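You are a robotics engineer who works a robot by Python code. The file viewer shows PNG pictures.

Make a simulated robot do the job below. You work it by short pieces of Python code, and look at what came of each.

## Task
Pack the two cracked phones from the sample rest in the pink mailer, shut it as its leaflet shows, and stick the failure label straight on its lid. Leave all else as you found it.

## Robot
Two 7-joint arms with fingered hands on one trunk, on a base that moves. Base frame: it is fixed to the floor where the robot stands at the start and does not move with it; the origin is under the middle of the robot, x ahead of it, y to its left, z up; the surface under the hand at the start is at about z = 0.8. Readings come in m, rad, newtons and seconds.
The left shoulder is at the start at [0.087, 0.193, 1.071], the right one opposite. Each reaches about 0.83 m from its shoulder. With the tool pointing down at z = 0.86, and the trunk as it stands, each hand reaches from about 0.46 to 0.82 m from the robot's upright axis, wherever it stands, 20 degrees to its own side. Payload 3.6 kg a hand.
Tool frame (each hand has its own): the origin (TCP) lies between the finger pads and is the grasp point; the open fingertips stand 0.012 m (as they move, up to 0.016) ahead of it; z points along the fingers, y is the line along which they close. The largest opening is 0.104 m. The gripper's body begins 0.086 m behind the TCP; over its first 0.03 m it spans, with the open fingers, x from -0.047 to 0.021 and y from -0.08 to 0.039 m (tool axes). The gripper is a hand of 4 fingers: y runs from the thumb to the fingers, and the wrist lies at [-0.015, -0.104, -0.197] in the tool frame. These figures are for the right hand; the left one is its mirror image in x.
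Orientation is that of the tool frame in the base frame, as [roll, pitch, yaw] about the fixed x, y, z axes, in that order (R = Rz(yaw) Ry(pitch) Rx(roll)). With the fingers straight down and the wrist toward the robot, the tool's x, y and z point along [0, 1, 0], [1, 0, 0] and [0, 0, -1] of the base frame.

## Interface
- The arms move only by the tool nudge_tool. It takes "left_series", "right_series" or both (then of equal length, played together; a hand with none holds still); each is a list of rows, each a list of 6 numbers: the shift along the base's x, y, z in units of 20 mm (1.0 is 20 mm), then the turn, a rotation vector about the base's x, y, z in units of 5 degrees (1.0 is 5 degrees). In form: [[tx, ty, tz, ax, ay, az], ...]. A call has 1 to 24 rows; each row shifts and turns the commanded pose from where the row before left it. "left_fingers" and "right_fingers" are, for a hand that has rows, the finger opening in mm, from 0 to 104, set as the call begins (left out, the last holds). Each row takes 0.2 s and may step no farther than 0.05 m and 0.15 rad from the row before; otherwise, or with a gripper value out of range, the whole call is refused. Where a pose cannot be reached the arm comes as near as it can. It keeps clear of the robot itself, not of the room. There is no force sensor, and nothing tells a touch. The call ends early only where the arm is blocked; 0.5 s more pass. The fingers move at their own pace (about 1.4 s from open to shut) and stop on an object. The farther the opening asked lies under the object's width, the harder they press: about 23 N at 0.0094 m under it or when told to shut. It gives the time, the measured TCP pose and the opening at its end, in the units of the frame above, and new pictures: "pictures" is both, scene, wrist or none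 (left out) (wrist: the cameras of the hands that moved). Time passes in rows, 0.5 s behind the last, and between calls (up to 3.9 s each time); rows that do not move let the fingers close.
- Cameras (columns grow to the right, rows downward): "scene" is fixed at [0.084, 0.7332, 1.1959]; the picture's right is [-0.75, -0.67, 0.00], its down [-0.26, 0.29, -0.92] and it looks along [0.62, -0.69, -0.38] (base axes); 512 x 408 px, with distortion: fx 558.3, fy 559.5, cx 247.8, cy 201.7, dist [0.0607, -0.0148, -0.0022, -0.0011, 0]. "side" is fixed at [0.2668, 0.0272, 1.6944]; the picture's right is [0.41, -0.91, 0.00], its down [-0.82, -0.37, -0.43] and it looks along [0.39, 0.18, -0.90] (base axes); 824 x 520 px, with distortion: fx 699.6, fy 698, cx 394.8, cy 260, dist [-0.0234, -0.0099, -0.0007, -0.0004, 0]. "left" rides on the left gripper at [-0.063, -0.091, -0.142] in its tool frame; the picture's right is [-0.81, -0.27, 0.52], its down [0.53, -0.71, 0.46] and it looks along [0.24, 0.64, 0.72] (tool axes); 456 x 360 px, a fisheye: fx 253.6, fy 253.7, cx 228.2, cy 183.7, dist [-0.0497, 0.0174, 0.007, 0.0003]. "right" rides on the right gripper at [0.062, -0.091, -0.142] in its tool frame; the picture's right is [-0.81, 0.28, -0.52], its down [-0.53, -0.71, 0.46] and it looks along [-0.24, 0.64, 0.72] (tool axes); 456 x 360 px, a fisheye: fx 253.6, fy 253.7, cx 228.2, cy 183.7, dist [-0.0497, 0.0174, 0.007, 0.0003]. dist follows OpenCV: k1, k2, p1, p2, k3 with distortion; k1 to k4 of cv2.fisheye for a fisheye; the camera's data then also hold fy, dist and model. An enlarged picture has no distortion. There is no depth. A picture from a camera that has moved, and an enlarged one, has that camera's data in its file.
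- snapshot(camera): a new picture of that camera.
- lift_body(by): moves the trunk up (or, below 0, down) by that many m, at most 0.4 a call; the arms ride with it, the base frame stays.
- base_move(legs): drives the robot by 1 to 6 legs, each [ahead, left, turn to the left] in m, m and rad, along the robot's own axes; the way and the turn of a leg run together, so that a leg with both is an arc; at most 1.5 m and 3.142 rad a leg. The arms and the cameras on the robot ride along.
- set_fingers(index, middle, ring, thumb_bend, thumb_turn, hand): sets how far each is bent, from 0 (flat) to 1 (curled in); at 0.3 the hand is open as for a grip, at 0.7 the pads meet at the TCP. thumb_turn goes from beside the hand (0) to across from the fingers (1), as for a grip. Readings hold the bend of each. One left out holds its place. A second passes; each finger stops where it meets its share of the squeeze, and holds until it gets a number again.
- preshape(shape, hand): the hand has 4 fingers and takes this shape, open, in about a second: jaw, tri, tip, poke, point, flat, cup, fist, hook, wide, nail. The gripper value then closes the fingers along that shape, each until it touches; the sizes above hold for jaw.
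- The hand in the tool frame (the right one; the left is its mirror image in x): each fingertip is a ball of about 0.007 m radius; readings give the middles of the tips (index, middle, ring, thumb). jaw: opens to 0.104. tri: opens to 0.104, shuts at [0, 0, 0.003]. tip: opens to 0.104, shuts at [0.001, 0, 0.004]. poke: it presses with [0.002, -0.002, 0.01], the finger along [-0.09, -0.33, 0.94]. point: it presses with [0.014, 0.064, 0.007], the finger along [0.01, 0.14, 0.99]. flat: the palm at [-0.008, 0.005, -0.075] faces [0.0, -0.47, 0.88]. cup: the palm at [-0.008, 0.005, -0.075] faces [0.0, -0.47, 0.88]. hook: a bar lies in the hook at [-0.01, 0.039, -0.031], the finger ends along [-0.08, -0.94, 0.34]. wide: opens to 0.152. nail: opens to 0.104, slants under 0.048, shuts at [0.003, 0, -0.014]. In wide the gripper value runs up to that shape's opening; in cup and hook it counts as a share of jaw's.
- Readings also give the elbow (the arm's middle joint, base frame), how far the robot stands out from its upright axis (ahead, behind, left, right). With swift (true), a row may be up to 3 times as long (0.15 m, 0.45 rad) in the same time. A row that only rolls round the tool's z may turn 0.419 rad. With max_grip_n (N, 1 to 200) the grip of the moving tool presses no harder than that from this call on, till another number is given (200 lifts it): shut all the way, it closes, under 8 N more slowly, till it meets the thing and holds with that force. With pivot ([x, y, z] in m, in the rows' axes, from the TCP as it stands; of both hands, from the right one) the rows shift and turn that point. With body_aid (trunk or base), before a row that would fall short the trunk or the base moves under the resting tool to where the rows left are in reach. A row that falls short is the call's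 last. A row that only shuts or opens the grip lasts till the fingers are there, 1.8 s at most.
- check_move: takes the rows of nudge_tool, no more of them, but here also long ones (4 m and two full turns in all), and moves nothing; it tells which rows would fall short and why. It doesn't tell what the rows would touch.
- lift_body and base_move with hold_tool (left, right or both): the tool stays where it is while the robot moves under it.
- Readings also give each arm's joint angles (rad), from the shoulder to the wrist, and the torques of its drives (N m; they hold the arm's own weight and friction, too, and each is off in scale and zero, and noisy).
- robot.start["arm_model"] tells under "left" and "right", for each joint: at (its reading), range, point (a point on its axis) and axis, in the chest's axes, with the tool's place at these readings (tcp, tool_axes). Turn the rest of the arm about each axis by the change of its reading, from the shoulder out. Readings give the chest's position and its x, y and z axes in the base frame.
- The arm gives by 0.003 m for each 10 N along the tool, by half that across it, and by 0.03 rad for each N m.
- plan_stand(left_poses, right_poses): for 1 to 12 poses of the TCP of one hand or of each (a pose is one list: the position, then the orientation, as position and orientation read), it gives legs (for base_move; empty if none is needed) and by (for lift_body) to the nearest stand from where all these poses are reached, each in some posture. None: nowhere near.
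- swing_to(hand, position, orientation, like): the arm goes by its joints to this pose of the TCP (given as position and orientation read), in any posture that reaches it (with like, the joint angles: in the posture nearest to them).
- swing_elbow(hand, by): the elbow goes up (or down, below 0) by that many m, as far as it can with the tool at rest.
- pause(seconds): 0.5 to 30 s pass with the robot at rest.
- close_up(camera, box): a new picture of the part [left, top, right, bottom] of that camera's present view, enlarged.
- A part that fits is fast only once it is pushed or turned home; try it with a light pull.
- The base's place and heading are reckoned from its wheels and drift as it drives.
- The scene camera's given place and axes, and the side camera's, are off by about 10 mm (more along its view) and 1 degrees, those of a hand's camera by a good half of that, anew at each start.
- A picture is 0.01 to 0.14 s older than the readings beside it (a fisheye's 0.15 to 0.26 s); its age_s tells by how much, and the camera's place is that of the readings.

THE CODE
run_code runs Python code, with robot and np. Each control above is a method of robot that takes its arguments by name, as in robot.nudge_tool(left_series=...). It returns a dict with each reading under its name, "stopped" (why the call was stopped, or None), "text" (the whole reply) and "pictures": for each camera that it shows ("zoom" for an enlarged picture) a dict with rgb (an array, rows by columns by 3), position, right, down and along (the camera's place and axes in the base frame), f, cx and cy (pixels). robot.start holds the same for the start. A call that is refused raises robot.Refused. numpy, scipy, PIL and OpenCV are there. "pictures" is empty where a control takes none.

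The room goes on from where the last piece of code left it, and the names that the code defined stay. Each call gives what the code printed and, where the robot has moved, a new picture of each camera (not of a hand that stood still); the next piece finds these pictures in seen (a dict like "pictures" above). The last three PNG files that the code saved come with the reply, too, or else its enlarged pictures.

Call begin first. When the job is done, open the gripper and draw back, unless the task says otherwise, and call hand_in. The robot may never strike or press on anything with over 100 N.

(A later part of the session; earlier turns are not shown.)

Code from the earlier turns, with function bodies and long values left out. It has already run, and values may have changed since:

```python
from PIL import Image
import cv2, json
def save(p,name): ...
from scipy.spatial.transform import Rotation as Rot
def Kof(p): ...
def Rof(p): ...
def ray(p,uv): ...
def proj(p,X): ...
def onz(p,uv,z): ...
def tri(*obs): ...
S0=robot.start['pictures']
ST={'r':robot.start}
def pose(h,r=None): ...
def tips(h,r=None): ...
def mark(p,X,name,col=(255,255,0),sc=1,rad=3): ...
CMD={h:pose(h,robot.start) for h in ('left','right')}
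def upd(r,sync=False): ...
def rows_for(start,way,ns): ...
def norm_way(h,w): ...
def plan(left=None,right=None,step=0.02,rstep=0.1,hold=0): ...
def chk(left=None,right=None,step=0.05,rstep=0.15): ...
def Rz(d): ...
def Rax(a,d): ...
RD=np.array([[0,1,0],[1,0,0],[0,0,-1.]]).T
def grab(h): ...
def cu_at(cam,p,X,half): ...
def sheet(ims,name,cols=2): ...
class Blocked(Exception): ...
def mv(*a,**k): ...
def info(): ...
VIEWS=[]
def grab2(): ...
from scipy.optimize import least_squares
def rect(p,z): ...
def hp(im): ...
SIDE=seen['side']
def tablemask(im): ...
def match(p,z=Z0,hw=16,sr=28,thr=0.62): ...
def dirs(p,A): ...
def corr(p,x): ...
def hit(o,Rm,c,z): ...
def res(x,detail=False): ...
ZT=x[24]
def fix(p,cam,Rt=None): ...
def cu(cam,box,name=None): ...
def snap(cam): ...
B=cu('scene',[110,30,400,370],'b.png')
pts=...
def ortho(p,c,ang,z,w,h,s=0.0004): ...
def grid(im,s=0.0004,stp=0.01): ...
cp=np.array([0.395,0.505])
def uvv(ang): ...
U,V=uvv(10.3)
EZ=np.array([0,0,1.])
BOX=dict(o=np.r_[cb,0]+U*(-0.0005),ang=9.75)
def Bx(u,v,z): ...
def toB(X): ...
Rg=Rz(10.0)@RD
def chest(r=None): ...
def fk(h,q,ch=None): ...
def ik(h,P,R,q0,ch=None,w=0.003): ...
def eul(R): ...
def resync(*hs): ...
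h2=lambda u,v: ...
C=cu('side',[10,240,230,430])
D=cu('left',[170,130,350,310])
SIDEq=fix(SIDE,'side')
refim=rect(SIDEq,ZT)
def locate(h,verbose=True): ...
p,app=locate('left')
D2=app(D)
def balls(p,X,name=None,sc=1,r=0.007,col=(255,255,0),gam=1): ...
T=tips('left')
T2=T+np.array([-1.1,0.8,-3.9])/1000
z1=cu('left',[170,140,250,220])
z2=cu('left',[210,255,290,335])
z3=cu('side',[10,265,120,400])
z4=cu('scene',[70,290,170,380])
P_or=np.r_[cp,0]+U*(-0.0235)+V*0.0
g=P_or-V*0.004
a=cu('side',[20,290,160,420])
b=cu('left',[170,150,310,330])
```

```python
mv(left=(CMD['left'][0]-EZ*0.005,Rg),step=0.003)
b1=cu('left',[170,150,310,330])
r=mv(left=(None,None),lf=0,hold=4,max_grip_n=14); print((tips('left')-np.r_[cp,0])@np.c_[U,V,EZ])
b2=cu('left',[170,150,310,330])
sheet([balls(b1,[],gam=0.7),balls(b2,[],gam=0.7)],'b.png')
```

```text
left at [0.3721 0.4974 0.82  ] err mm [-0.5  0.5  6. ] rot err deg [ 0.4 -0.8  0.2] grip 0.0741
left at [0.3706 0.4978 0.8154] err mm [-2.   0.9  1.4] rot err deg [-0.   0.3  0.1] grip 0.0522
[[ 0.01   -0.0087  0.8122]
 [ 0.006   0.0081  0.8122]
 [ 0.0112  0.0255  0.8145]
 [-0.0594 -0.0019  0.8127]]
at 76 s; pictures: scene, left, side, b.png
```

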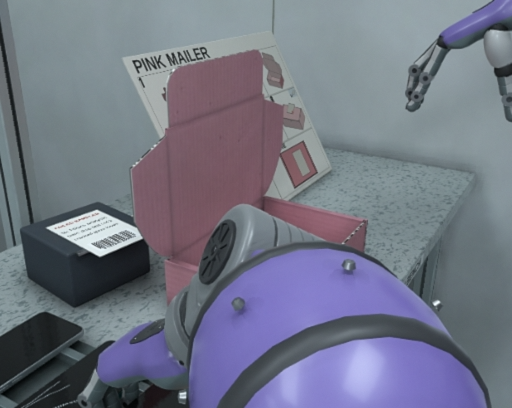

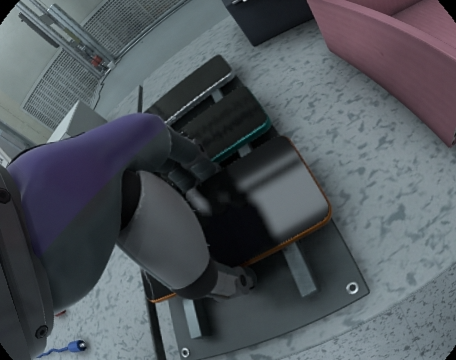

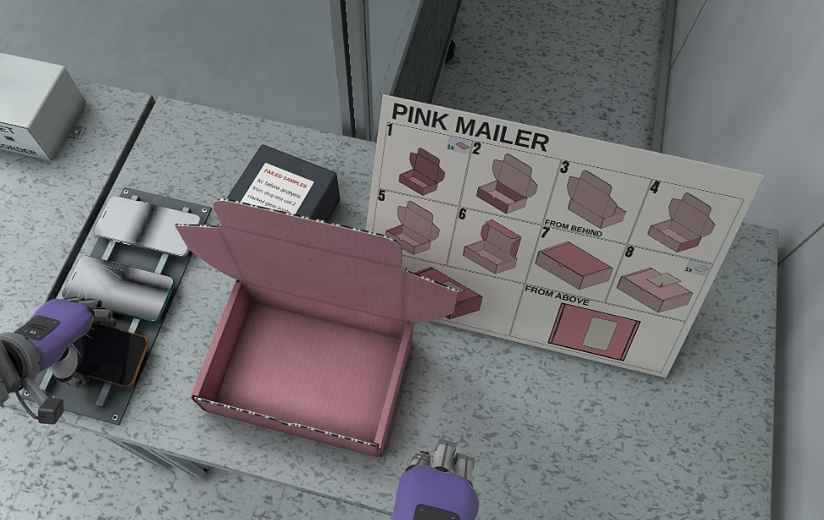

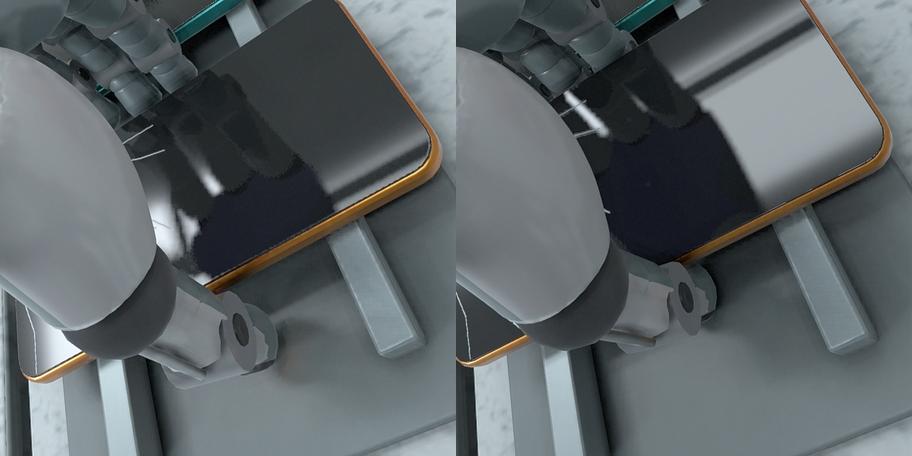

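```python
mv(left=[(CMD['left'][0]+EZ*0.004,Rg),(CMD['left'][0]+EZ*0.004-U*0.015,Rg),(CMD['left'][0]+EZ*0.001-U*0.015,Rg)],step=0.004)
b1=cu('left',[170,150,310,330])
mv(left=(None,None),lf=78,hold=3)
b2=cu('left',[170,150,310,330])
print((tips('left')-np.r_[cp,0])@np.c_[U,V,EZ])
sheet([balls(b1,[],gam=0.7),balls(b2,[],gam=0.7)],'b.png')
C=cu('side',[10,240,230,430]); sheet([grid(ortho(C,cp,10.3,0.8235,500,650))],'a.png',cols=1)
```

```text
left at [0.3556 0.4952 0.8165] err mm [-2.2  1.   1.5] rot err deg [0.  0.3 0.1] grip 0.0513
left at [0.3553 0.4952 0.8169] err mm [-2.5  1.   1.9] rot err deg [0.  0.3 0.1] grip 0.0777
[[ 0.0049 -0.0088  0.8129]
 [ 0.0057  0.0089  0.8134]
 [ 0.0064  0.0255  0.8167]
 [-0.0874 -0.0023  0.8147]]
at 80 s; pictures: scene, left, side, b.png, a.png
```

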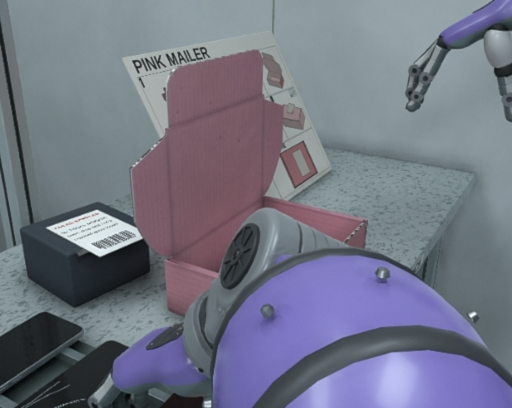

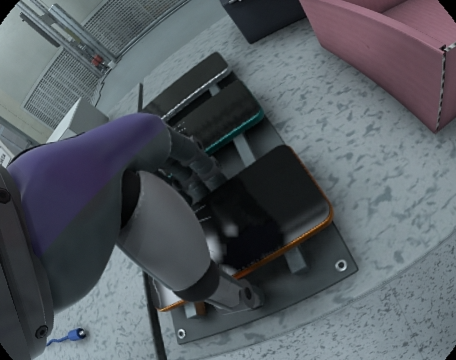

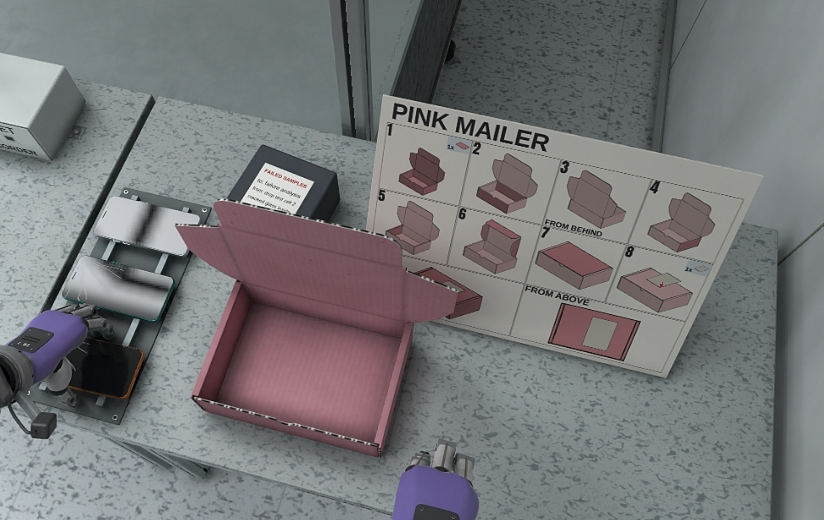

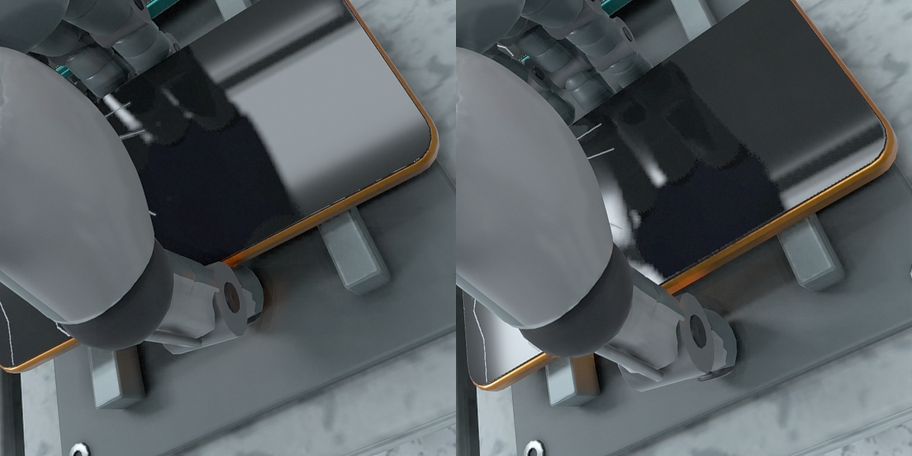

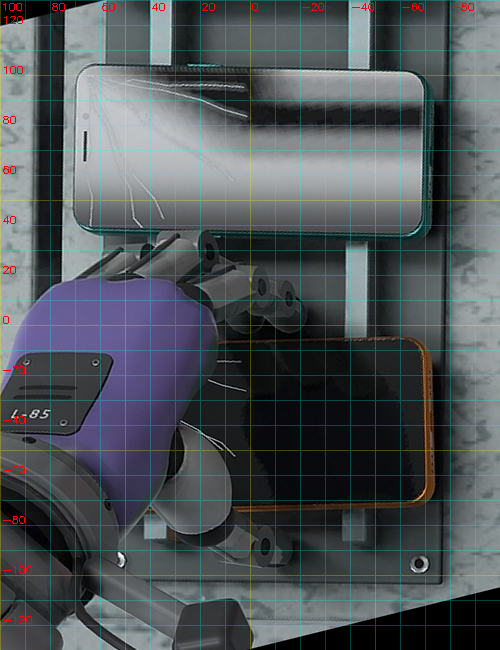

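```python
Rg2=Rz(11.5)@RD
mv(left=(CMD['left'][0]+EZ*0.0032+U*0.001,Rg2),step=0.004)
r=mv(left=(None,None),lf=0,hold=5,max_grip_n=12); print((tips('left')-np.r_[cp,0])@np.c_[U,V,EZ])
b1=cu('left',[170,150,310,330])
mv(left=(CMD['left'][0]+EZ*0.010,None),step=0.003,hold=3); print((tips('left')-np.r_[cp,0])@np.c_[U,V,EZ])
b2=cu('left',[170,150,310,330])
sheet([balls(b1,[],gam=0.7),balls(b2,[],gam=0.7)],'b.png')
```

```text
left at [0.3574 0.4955 0.8183] err mm [-1.4  1.1  0.1] rot err deg [ 0.2  0.2 -0. ] grip 0.0777
left at [0.3574 0.4953 0.8184] err mm [-1.4  0.9  0.2] rot err deg [ 0.2  0.2 -0.1] grip 0.0624
[[-0.0009 -0.008   0.8141]
 [-0.0022  0.0088  0.8146]
 [-0.0008  0.0252  0.818 ]
 [-0.079  -0.0046  0.8155]]
left at [0.3584 0.4963 0.8291] err mm [-0.4  1.9  0.9] rot err deg [ 0.2  0.2 -0.1] grip 0.0624
[[ 0.0002 -0.0072  0.8248]
 [-0.0011  0.0096  0.8253]
 [ 0.0003  0.026   0.8287]
 [-0.0779 -0.0037  0.8262]]
at 84 s; pictures: scene, left, side, b.png
```

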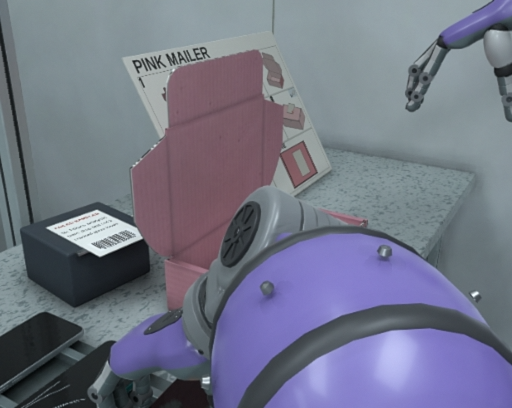

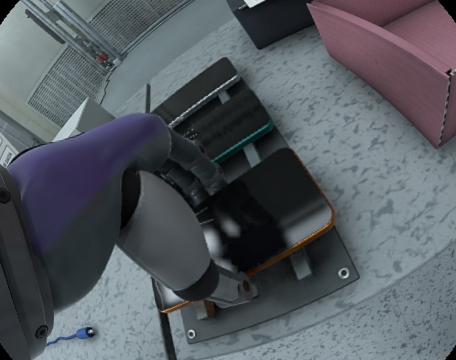

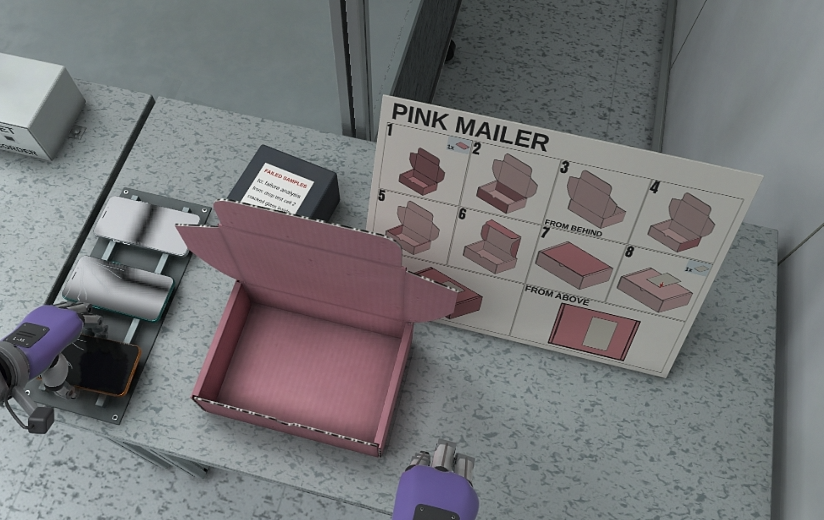

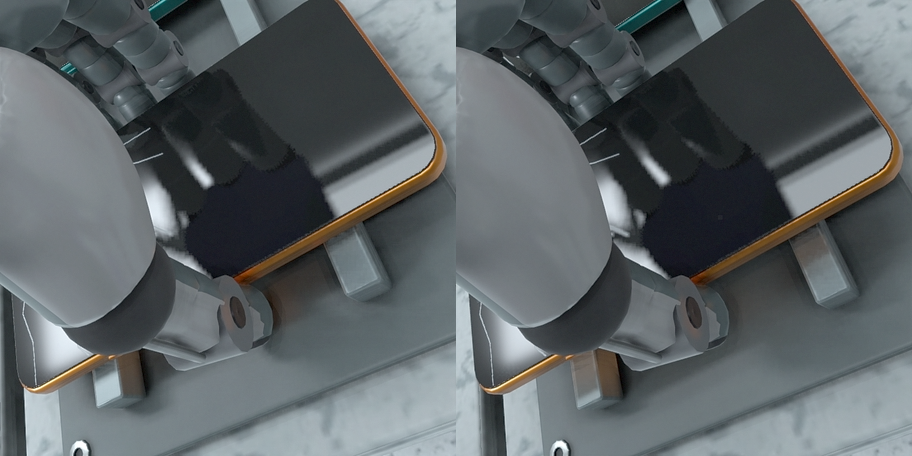

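```python
Rb=Rz(9.75)@RD
mv(left=(np.r_[CMD['left'][0][:2],0.905],None),step=0.01)
assert ST['r']['left_grip_width']>0.058
mv(left=(Bx(-0.004,-0.004,0.905),Rb),step=0.015)
assert ST['r']['left_grip_width']>0.058
mv(left=(Bx(-0.004,-0.004,0.83),Rb),step=0.01); info()
a=cu('side',[160,240,440,470],'a.png')
```

```text
left at [0.3587 0.4952 0.9062] err mm [-0.1  0.8  1.2] rot err deg [ 0.1  0.2 -0. ] grip 0.0621
left at [0.4632 0.2249 0.9071] err mm [-0.   0.6  2.1] rot err deg [ 0.1 -0.1  0.2] grip 0.0612
left at [0.4608 0.226  0.8317] err mm [-2.4  1.7  1.7] rot err deg [ 0.  -0.1  0.2] grip 0.0516
left_elbow [0.2178, 0.4777, 1.0073]
right_elbow [0.1963, -0.2737, 1.1248]
stands out [0.644, 0.283, 0.332, 0.53]
robot x, y, heading [-0.1121, 0.1427, 0.173]
chest position [-0.0418, 0.155, 1.0861]
left_joint angles [1.925, 0.347, -1.424, 1.717, 0.726, -1.51, 1.33]
right_joint angles [2.433, 1.143, -1.243, 2.402, -1.677, 1.672, -1.913]
at 92 s; pictures: scene, left, side, a.png
```

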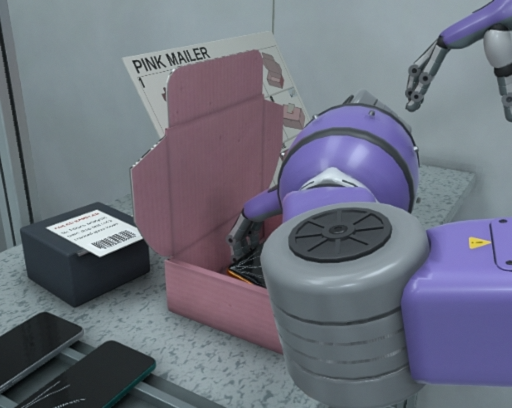

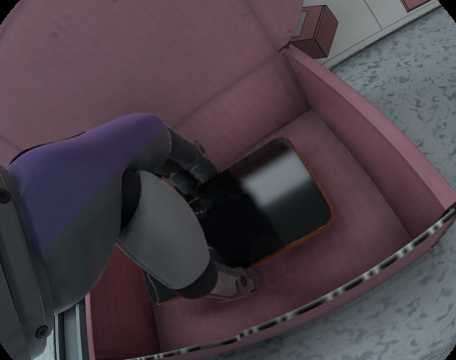

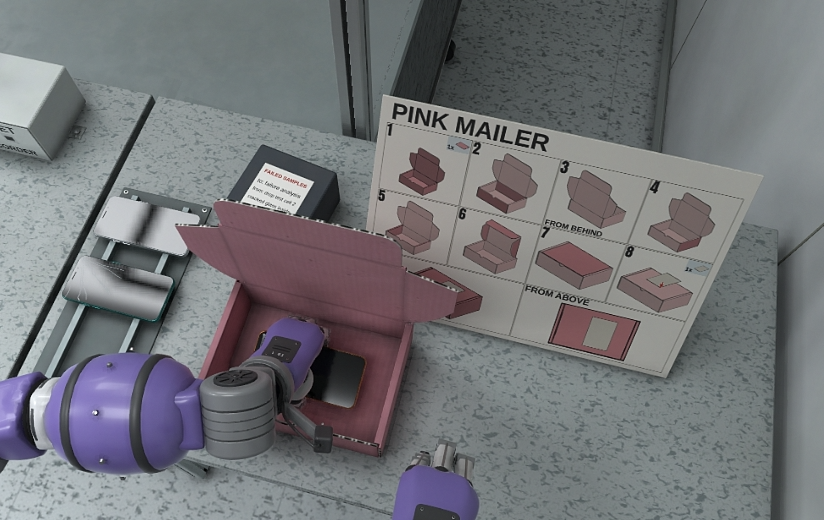

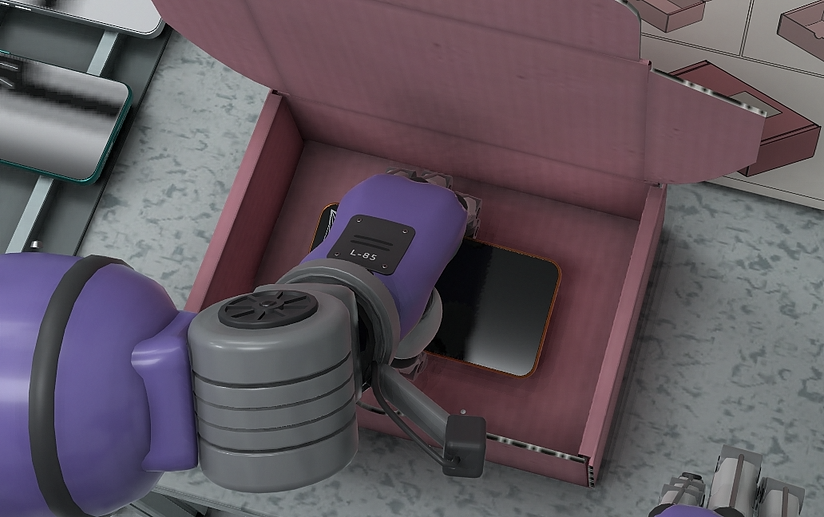

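```python
mv(left=(Bx(-0.002,-0.005,0.8125),Rb),step=0.005)
for w in (56,62,68,78):
    mv(left=(None,None),lf=w,hold=1)
mv(left=(Bx(-0.004,-0.005,0.92),Rb),step=0.012)
P_te=np.r_[cp,0]+U*0.0705+V*0.001; g=P_te-V*0.004; Rg=Rz(9.3)@RD
mv(left=[(Bx(-0.03,0.10,0.93),Rb),(g+EZ*0.92-U*0.03,Rg)],step=0.025)
a=cu('side',[160,240,440,470],'a.png')
```

```text
left at [0.4643 0.2252 0.8145] err mm [-1.1  1.6  2. ] rot err deg [ 0.  -0.1  0.2] grip 0.0516
left at [0.4649 0.2246 0.814 ] err mm [-0.5  1.   1.5] rot err deg [-0.2  0.   0.1] grip 0.0556
left at [0.4648 0.2245 0.8138] err mm [-0.6  0.9  1.3] rot err deg [-0.2  0.   0.1] grip 0.0633
left at [0.4621 0.2235 0.8147] err mm [-3.3 -0.1  2.2] rot err deg [ 0.1 -0.3  0.1] grip 0.0711
left at [0.4622 0.2236 0.8147] err mm [-3.2 -0.   2.2] rot err deg [ 0.1 -0.3  0. ] grip 0.0758
left at [0.4608 0.2253 0.9217] err mm [-2.6  2.   1.7] rot err deg [ 0.  -0.2  0.1] grip 0.0768
left at [0.4315 0.5123 0.9219] err mm [-3.9  3.   1.9] rot err deg [-0.2 -0.1 -0.2] grip 0.0768
at 103 s; pictures: scene, left, side, a.png
```

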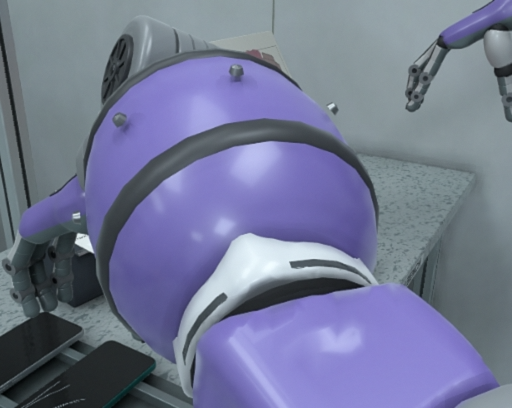

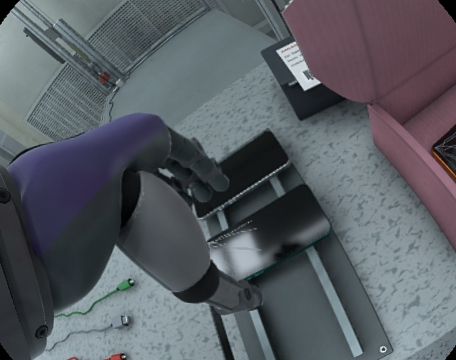

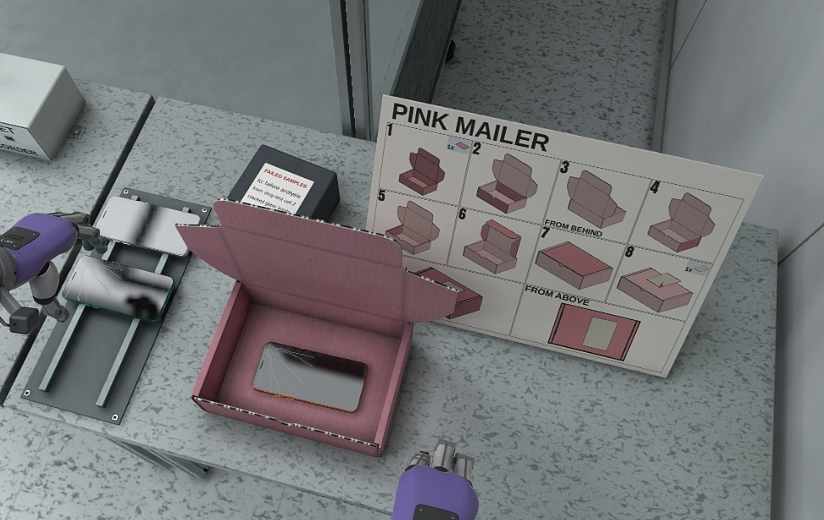

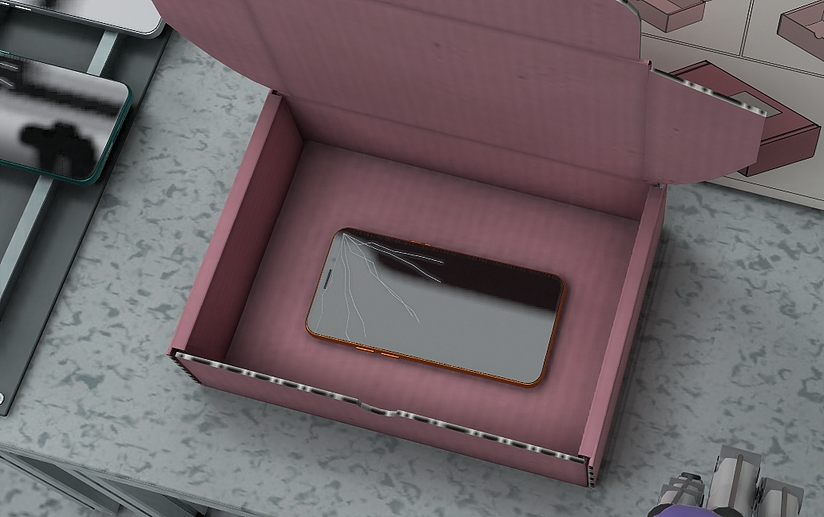

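```python
def bias(h,d): CMD[h]=(CMD[h][0]+np.array(d)/1000,CMD[h][1])
bias('left',[-2.5,1.6,1.8])
mv(left=(g+EZ*0.85,Rg),step=0.015)
mv(left=(g+EZ*0.8188,Rg),step=0.006)
print((tips('left')-np.r_[cp,0])@np.c_[U,V,EZ])
b1=cu('left',[170,150,310,330]); a=cu('side',[30,190,190,340],'a.png')
sheet([balls(b1,[],gam=0.7)],'b.png',cols=1)
```

```text
left at [0.4649 0.5148 0.8481] err mm [-0.   0.1 -1.9] rot err deg [-0.1  0.  -0.1] grip 0.0768
left at [0.4657 0.5144 0.8159] err mm [ 0.8 -0.3 -2.9] rot err deg [-0.  -0.1 -0.1] grip 0.0767
[[ 0.1174 -0.0104  0.8115]
 [ 0.1182  0.0067  0.8117]
 [ 0.1191  0.0237  0.8156]
 [ 0.025  -0.0021  0.8121]]
at 106 s; pictures: scene, left, side, a.png, b.png
```

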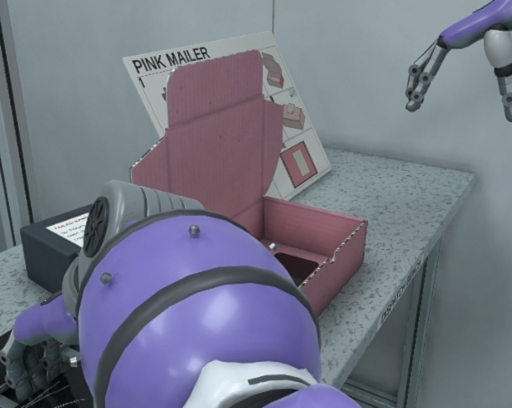

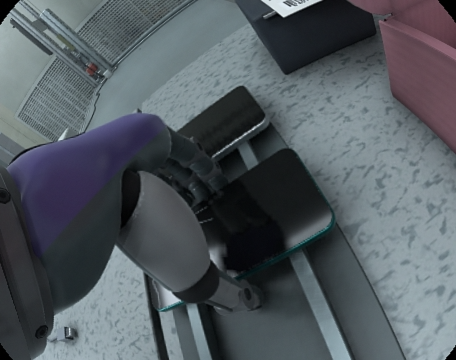

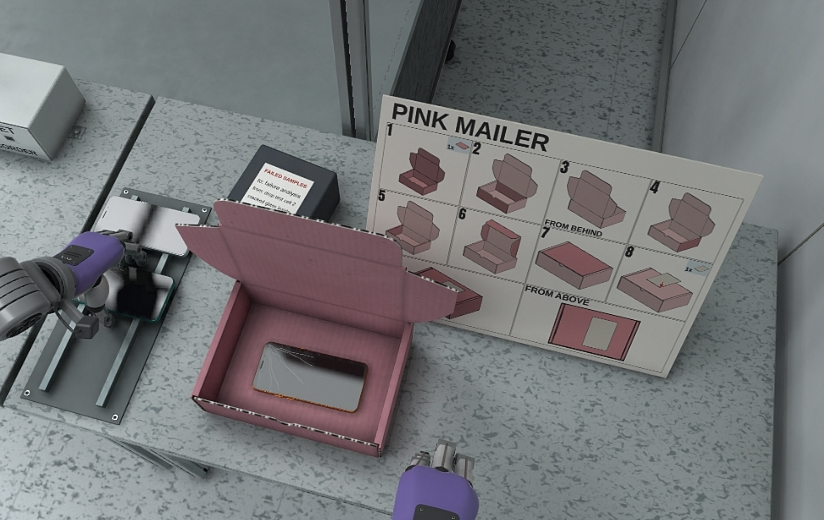

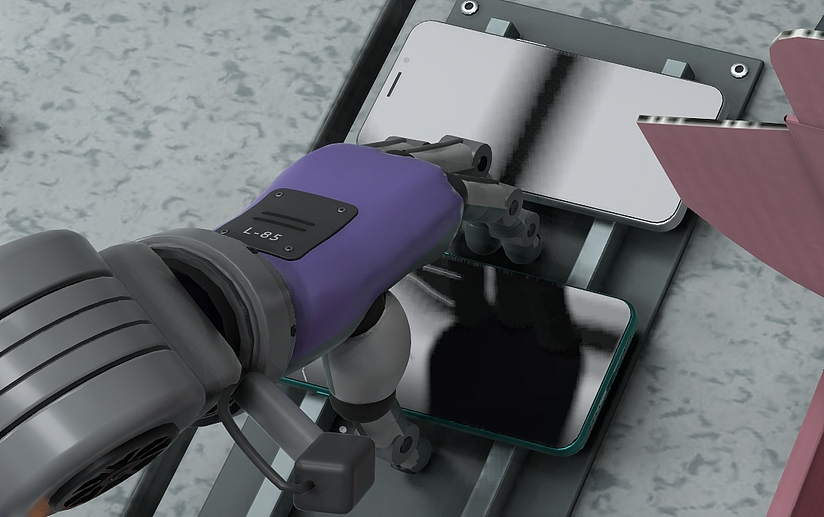

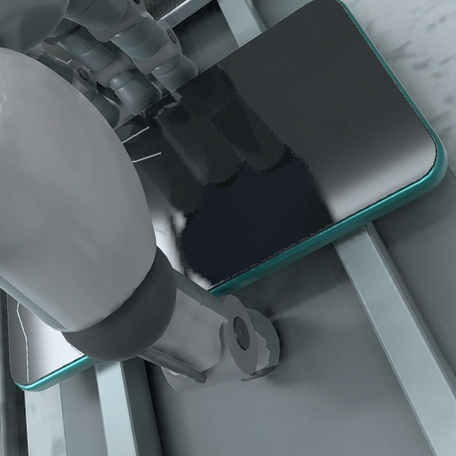

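```python
mv(left=(CMD['left'][0]+EZ*0.001,None),step=0.004)
r=mv(left=(None,None),lf=0,hold=5,max_grip_n=12)
b1=cu('left',[170,150,310,330])
mv(left=(CMD['left'][0]+EZ*0.010,None),step=0.003,hold=3)
b2=cu('left',[170,150,310,330])
sheet([balls(b1,[],gam=0.7),balls(b2,[],gam=0.7)],'b.png')
print(toB(onz(a,(0,0),0.8)) is None)
```

```text
left at [0.467  0.5136 0.8173] err mm [ 2.1 -1.1 -2.5] rot err deg [-0.  -0.1 -0.1] grip 0.0768
left at [0.4671 0.5138 0.8171] err mm [ 2.2 -0.9 -2.7] rot err deg [-0.2  0.  -0.1] grip 0.0525
left at [0.466  0.5145 0.8279] err mm [ 1.1 -0.2 -1.9] rot err deg [-0.  -0.1 -0.1] grip 0.0519
False
at 110 s; pictures: scene, left, side, b.png
```

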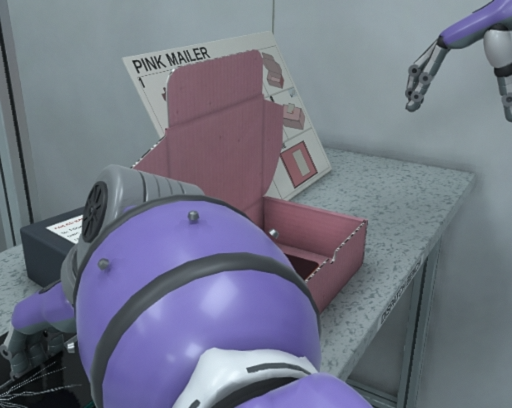

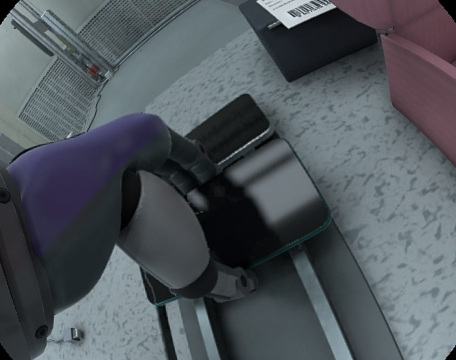

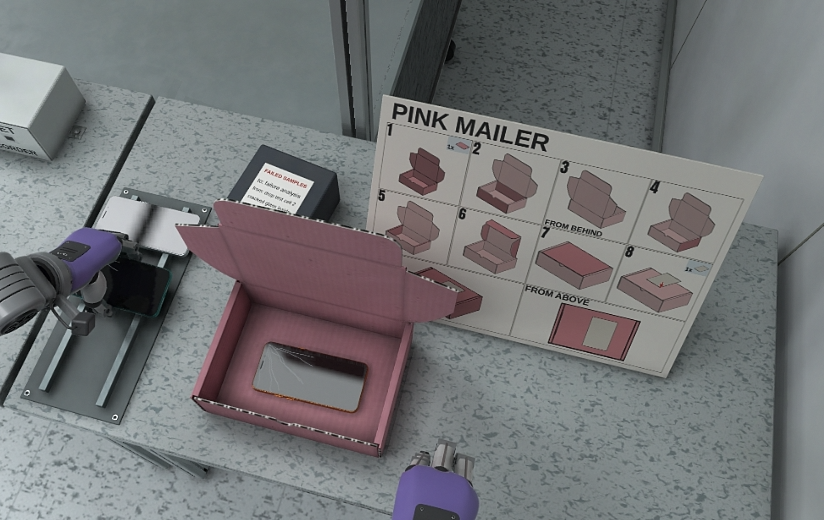

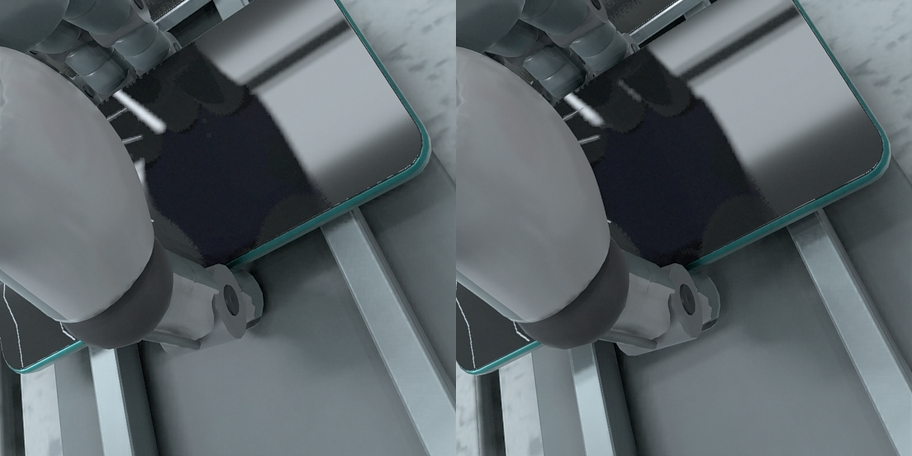

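```python
A=cu('side',[160,240,440,470]); sheet([grid(ortho(A,BOX['o'],BOX['ang'],0.813,600,450))],'a.png',cols=1)
mv(left=(np.r_[CMD['left'][0][:2]-U[:2]*0.01,0.90],None),step=0.01)
mv(left=[(Bx(-0.02,0.22,0.912),Rb),(Bx(-0.02,0.05,0.912),Rb),(Bx(-0.004,-0.005,0.905),Rb)],step=0.015)
assert ST['r']['left_grip_width']>0.045
```

```text
left at [0.4549 0.5141 0.8983] err mm [-0.2  1.2 -1.7] rot err deg [-0.  -0.1 -0.1] grip 0.0519
left at [0.4653 0.2201 0.9042] err mm [ 1.9 -3.2 -0.8] rot err deg [-0.1  0.  -0.5] grip 0.0504
at 117 s; pictures: scene, left, side, a.png
```

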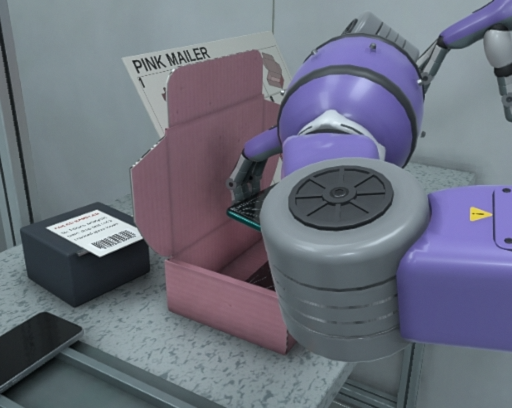

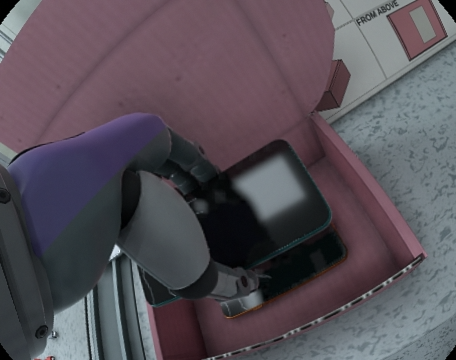

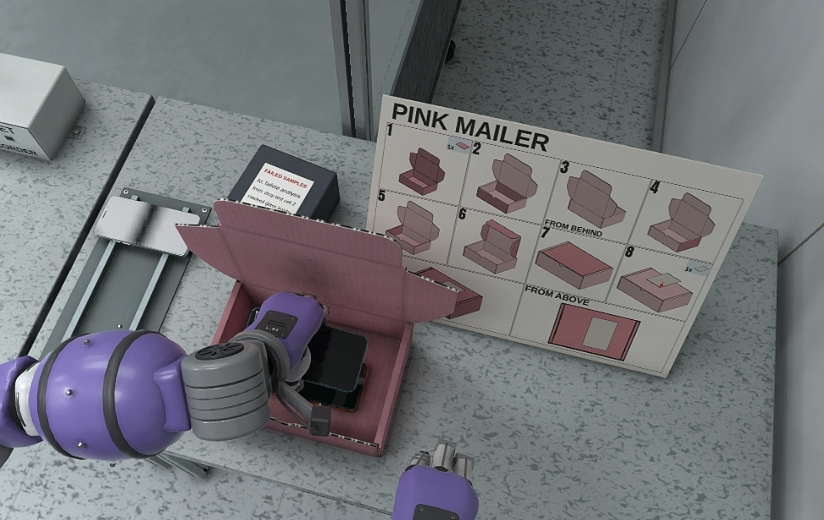

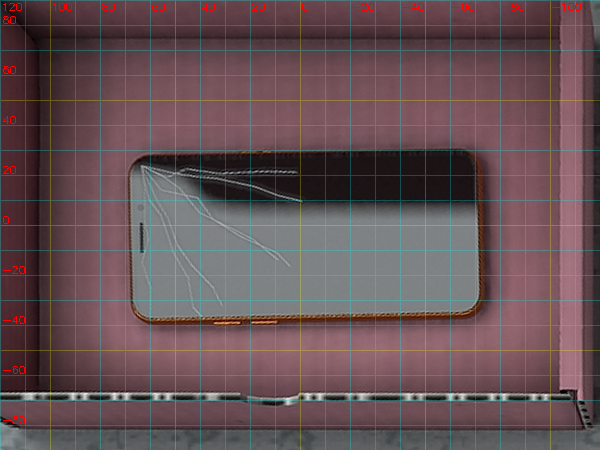

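```python
bias('left',[1,-1.5,-1.7])
mv(left=(Bx(-0.004,-0.005,0.84),Rz(10.5)@RD),step=0.01)
mv(left=(Bx(-0.004,-0.005,0.8220),None),step=0.004)
for w in (56,62,68,78):
    mv(left=(None,None),lf=w,hold=1)
mv(left=(Bx(-0.004,-0.005,0.93),Rb),step=0.012)
mv(left=[(Bx(-0.10,0.05,0.97),Rb),(Bx(-0.14,0.17,1.02),Rb)],step=0.025)
A=cu('side',[160,180,480,470],'a.png')
```

```text
left at [0.4636 0.2241 0.8407] err mm [0.2 0.8 0.7] rot err deg [ 0.  -0.  -0.1] grip 0.0504
left at [0.4631 0.2246 0.8227] err mm [-0.3  1.3  0.7] rot err deg [ 0.  -0.1 -0.1] grip 0.0504
left at [0.4629 0.2245 0.8226] err mm [-0.5  1.2  0.6] rot err deg [-0.1 -0.  -0.2] grip 0.0579
left at [0.4628 0.2245 0.8223] err mm [-0.6  1.2  0.3] rot err deg [ 0.  -0.  -0.2] grip 0.0649
left at [0.4629 0.2245 0.8226] err mm [-0.5  1.2  0.6] rot err deg [-0.  -0.1 -0.2] grip 0.0675
left at [0.4628 0.2245 0.8227] err mm [-0.6  1.2  0.7] rot err deg [-0.  -0.1 -0.2] grip 0.079
left at [0.4633 0.2245 0.9296] err mm [-0.1  1.2 -0.4] rot err deg [-0.1  0.   0. ] grip 0.079
left at [0.2987 0.3729 1.0217] err mm [-1.   0.2  1.7] rot err deg [-0.2 -0.1  0. ] grip 0.079
at 129 s; pictures: scene, left, side, a.png
```

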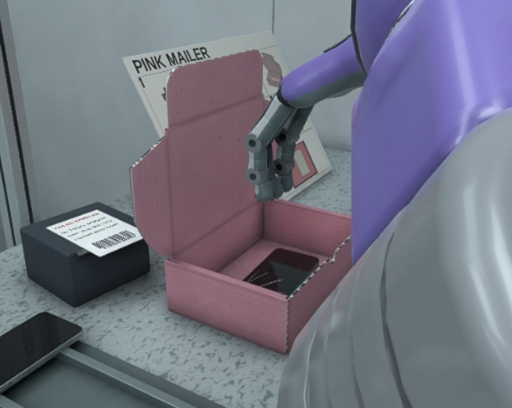

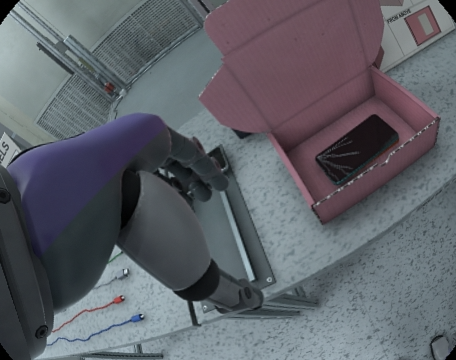

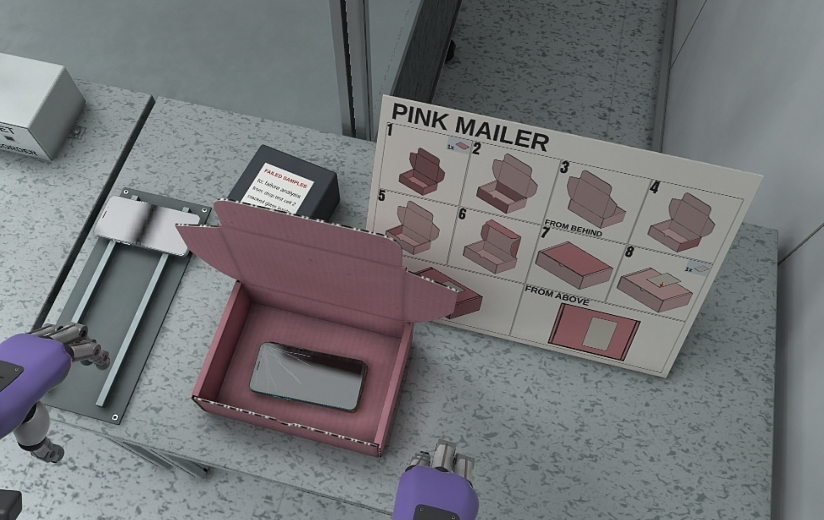

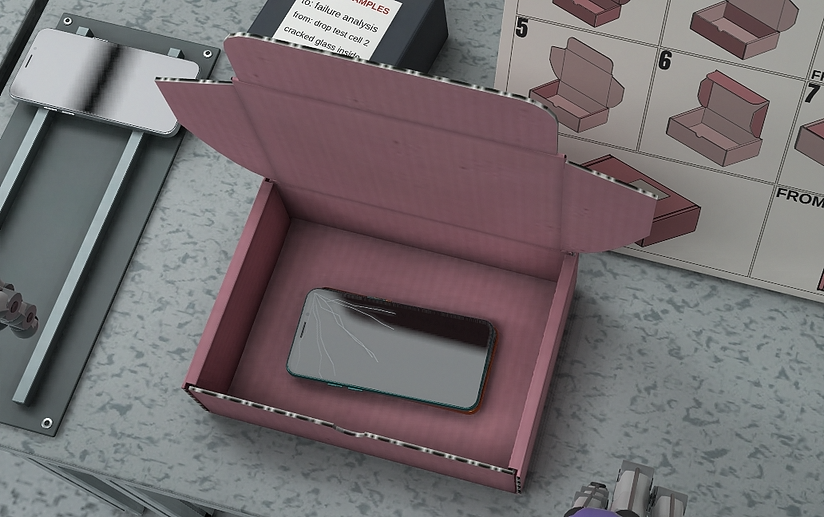

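```python
def plane_img(p,c,ex,ey,w,h,s=0.0004):
    ii,jj=np.meshgrid(np.arange(h),np.arange(w),indexing='ij')
    G=np.array(c)+(-(ii.ravel()-h/2)*s)[:,None]*ey+(-(jj.ravel()-w/2)*s)[:,None]*ex
    m=proj(p,G).reshape(h,w,2).astype(np.float32)
    return cv2.remap(np.asarray(p['rgb']).astype(np.uint8),m[...,0],m[...,1],cv2.INTER_CUBIC)
UB,VB=uvv(BOX['ang'])
for k,(u,v) in pts.items(): print(k,toB(tri((A,u),(B,v))[0]))
Rr=cu('right',[70,0,290,220]); Ll=cu('left',[190,0,420,230])
ims=[grid(plane_img(p,Bx(0.0785,0,0.971),VB,EZ,900,620)) for p in (A,B,Ll,VIEWS[9]['q'])]
sheet(ims,'a.png',cols=2)
```

```text
FLtop [-0.0797  0.1152  0.8729]
FRtop [-0.0775 -0.1191  0.8681]
BLtop [0.0789 0.1168 0.8719]
FLbot [-0.0798  0.1164  0.8049]
BRin [ 0.0737 -0.1034  0.8096]
wingLtip [0.0789 0.162  0.9997]
lidL [0.0783 0.1026 1.0252]
at 129 s; pictures: a.png
```

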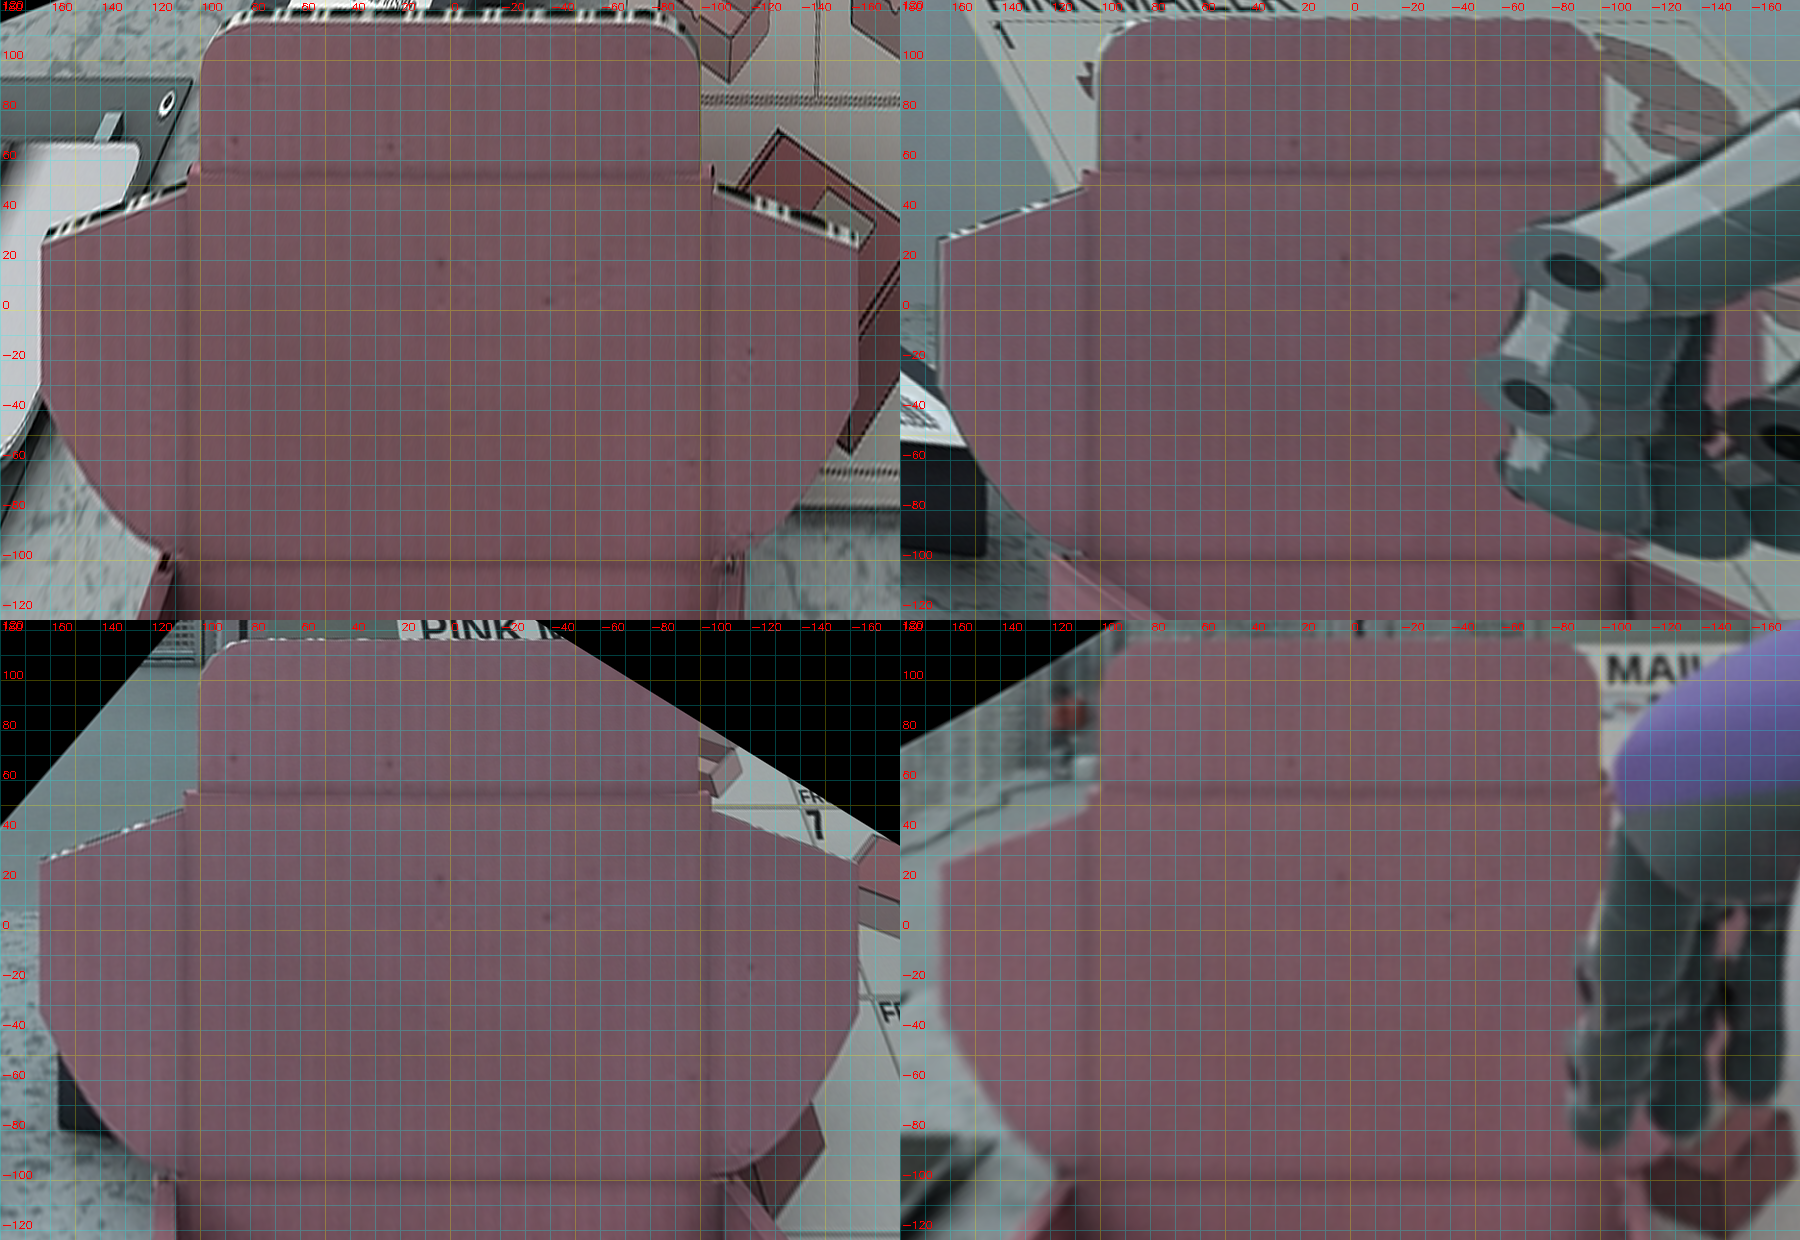

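```python
HU,HZ,LL,WV=0.0790,0.870,0.155,0.1045
def lidpt(th,s,v,n=0):
    t=np.radians(th); return Bx(HU-s*np.cos(t)-n*np.sin(t),v,HZ+s*np.sin(t)-n*np.cos(t))
def wingpt(th,ph,sg,s,r,off=0):   # off: outward from the wing's outer side
    p=np.radians(ph); return lidpt(th,s,sg*(WV+r*np.cos(p)+off*np.sin(p)),r*np.sin(p)-off*np.cos(p))
def flappt(th,ps,v,r,off=0):
    p=np.radians(ps); return lidpt(th,LL+r*np.cos(p)+off*np.sin(p),v,r*np.sin(p)-off*np.cos(p))
WING=[(0.149,0),(0.128,0.059),(0.067,0.059),(0.045,0.048),(0.02,0.029),(0.004,0.008),(0.004,0)]
FLAP=[(0.1,0),(0.1,0.045),(0.095,0.057),(0.083,0.0625),(-0.083,0.0625),(-0.095,0.057),(-0.1,0.045),(-0.1,0)]
def wires(th,pl,pr,ps):
    W=[[lidpt(th,0,WV),lidpt(th,LL,WV),lidpt(th,LL,-WV),lidpt(th,0,-WV)],[wingpt(th,pl,1,s,r) for s,r in WING],[wingpt(th,pr,-1,s,r) for s,r in WING],[flappt(th,ps,v,r) for v,r in FLAP]]
    W.append([Bx(0.079,0.117,0.871),Bx(-0.0805,0.117,0.871),Bx(-0.0805,-0.117,0.871),Bx(0.079,-0.117,0.871)])
    W.append([Bx(0.079,0.1085,0.871),Bx(-0.0775,0.1085,0.871),Bx(-0.0775,-0.1085,0.871),Bx(0.079,-0.1085,0.871)])
    return W
def draw(p,W,name=None,sc=1,gam=1,col=(255,255,0)):
    im=balls(p,[],sc=sc,gam=gam); ov=im.copy()
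    for w in W:
        w=np.array(w); X=np.concatenate([np.linspace(w[i],w[i+1],6) for i in range(len(w)-1)])
        if ((X-p['position'])@p['along']).min()<0.01: continue
        uv=(proj(p,X)+.5)*sc-.5
        if np.abs(uv).max()<1e4: cv2.polylines(ov,[np.round(uv*16).astype(np.int32)],False,col,1,cv2.LINE_AA,4)
    im=cv2.addWeighted(im,0.4,ov,0.6,0)
    if name: Image.fromarray(im).save(name)
    return im
draw(A,wires(90,0,0,0),'a.png')
SCq=fix(S0['scene'],'scene')
print('leaflet TL',toB(tri((SIDEq,(383,95)),(SCq,(122,57)))[0]),'BR',toB(onz(SIDEq,(668,378),ZT)),'bottom',toB(onz(SIDEq,(450,325),ZT)))
def Rt(yaw,tilt=0,roll=0):  # yaw in the box frame, tilt: fingers swing forward; roll about the tool's z
    return Rz(BOX['ang']+yaw)@Rax([0,1,0],-tilt)@RD@Rz(roll)
def at(X,R,off): return (np.array(X)-R@np.array(off),R)
IDXo={'left':np.array([-0.0059,0.0579,0.0028]),'right':np.array([0.0059,0.0579,0.003])}
MIDo={'left':np.array([0.0109,0.0588,0.0048]),'right':np.array([-0.0115,0.0591,0.004])}
RbR=Rt(0,45); br=at(lidpt(90,0.115,-0.04,0.0085),RbR,MIDo['right'])
RpL=Rt(-15,0)
arc=[at(wingpt(90,ph,1,0.112,0.042,0.011),RpL,IDXo['left']) for ph in range(0,131,10)]
print(chk(right=[(br[0]-UB*0.08+EZ*0.02,RbR),br])); print(chk(left=[(arc[0][0]+EZ*0.07,RpL)]+arc[::2]))
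q=np.array(ST['r']['right_joint angles']); print(ik('right',*br,q), fk('right',ik('right',*br,q)[0])[2][3])
```

```text
leaflet TL [ 0.262  -0.0318  1.0671] BR [ 0.1125 -0.4552  0.8022] bottom [ 0.1139 -0.1616  0.8022]
right hand would fall short: row 3, 4, 5 (row 3: joint 4 at its end (1 is at the shoulder); short by 0.031 m and 0.14 rad; another posture of the arm reaches the last pose; with body_aid the robot looks for a place from which the rows are in reach)
right fingertips at the last pose, as now bent (base frame): [[0.537, 0.217, 0.986], [0.541, 0.201, 0.986], [0.541, 0.184, 0.989], [0.456, 0.198, 0.904]]
every row is in reach
left fingertips at the last pose, as now bent (base frame): [[0.475, 0.328, 0.981], [0.477, 0.345, 0.981], [0.479, 0.362, 0.984], [0.383, 0.343, 0.982]]
(array([ 2.7473,  0.2681, -2.4182,  2.1277, -2.8423,  1.4272, -0.7613]), np.float64(0.0006922021576609225)) [ 0.2829 -0.0488  1.2177]
at 129 s; pictures: scene, side, a.png
```

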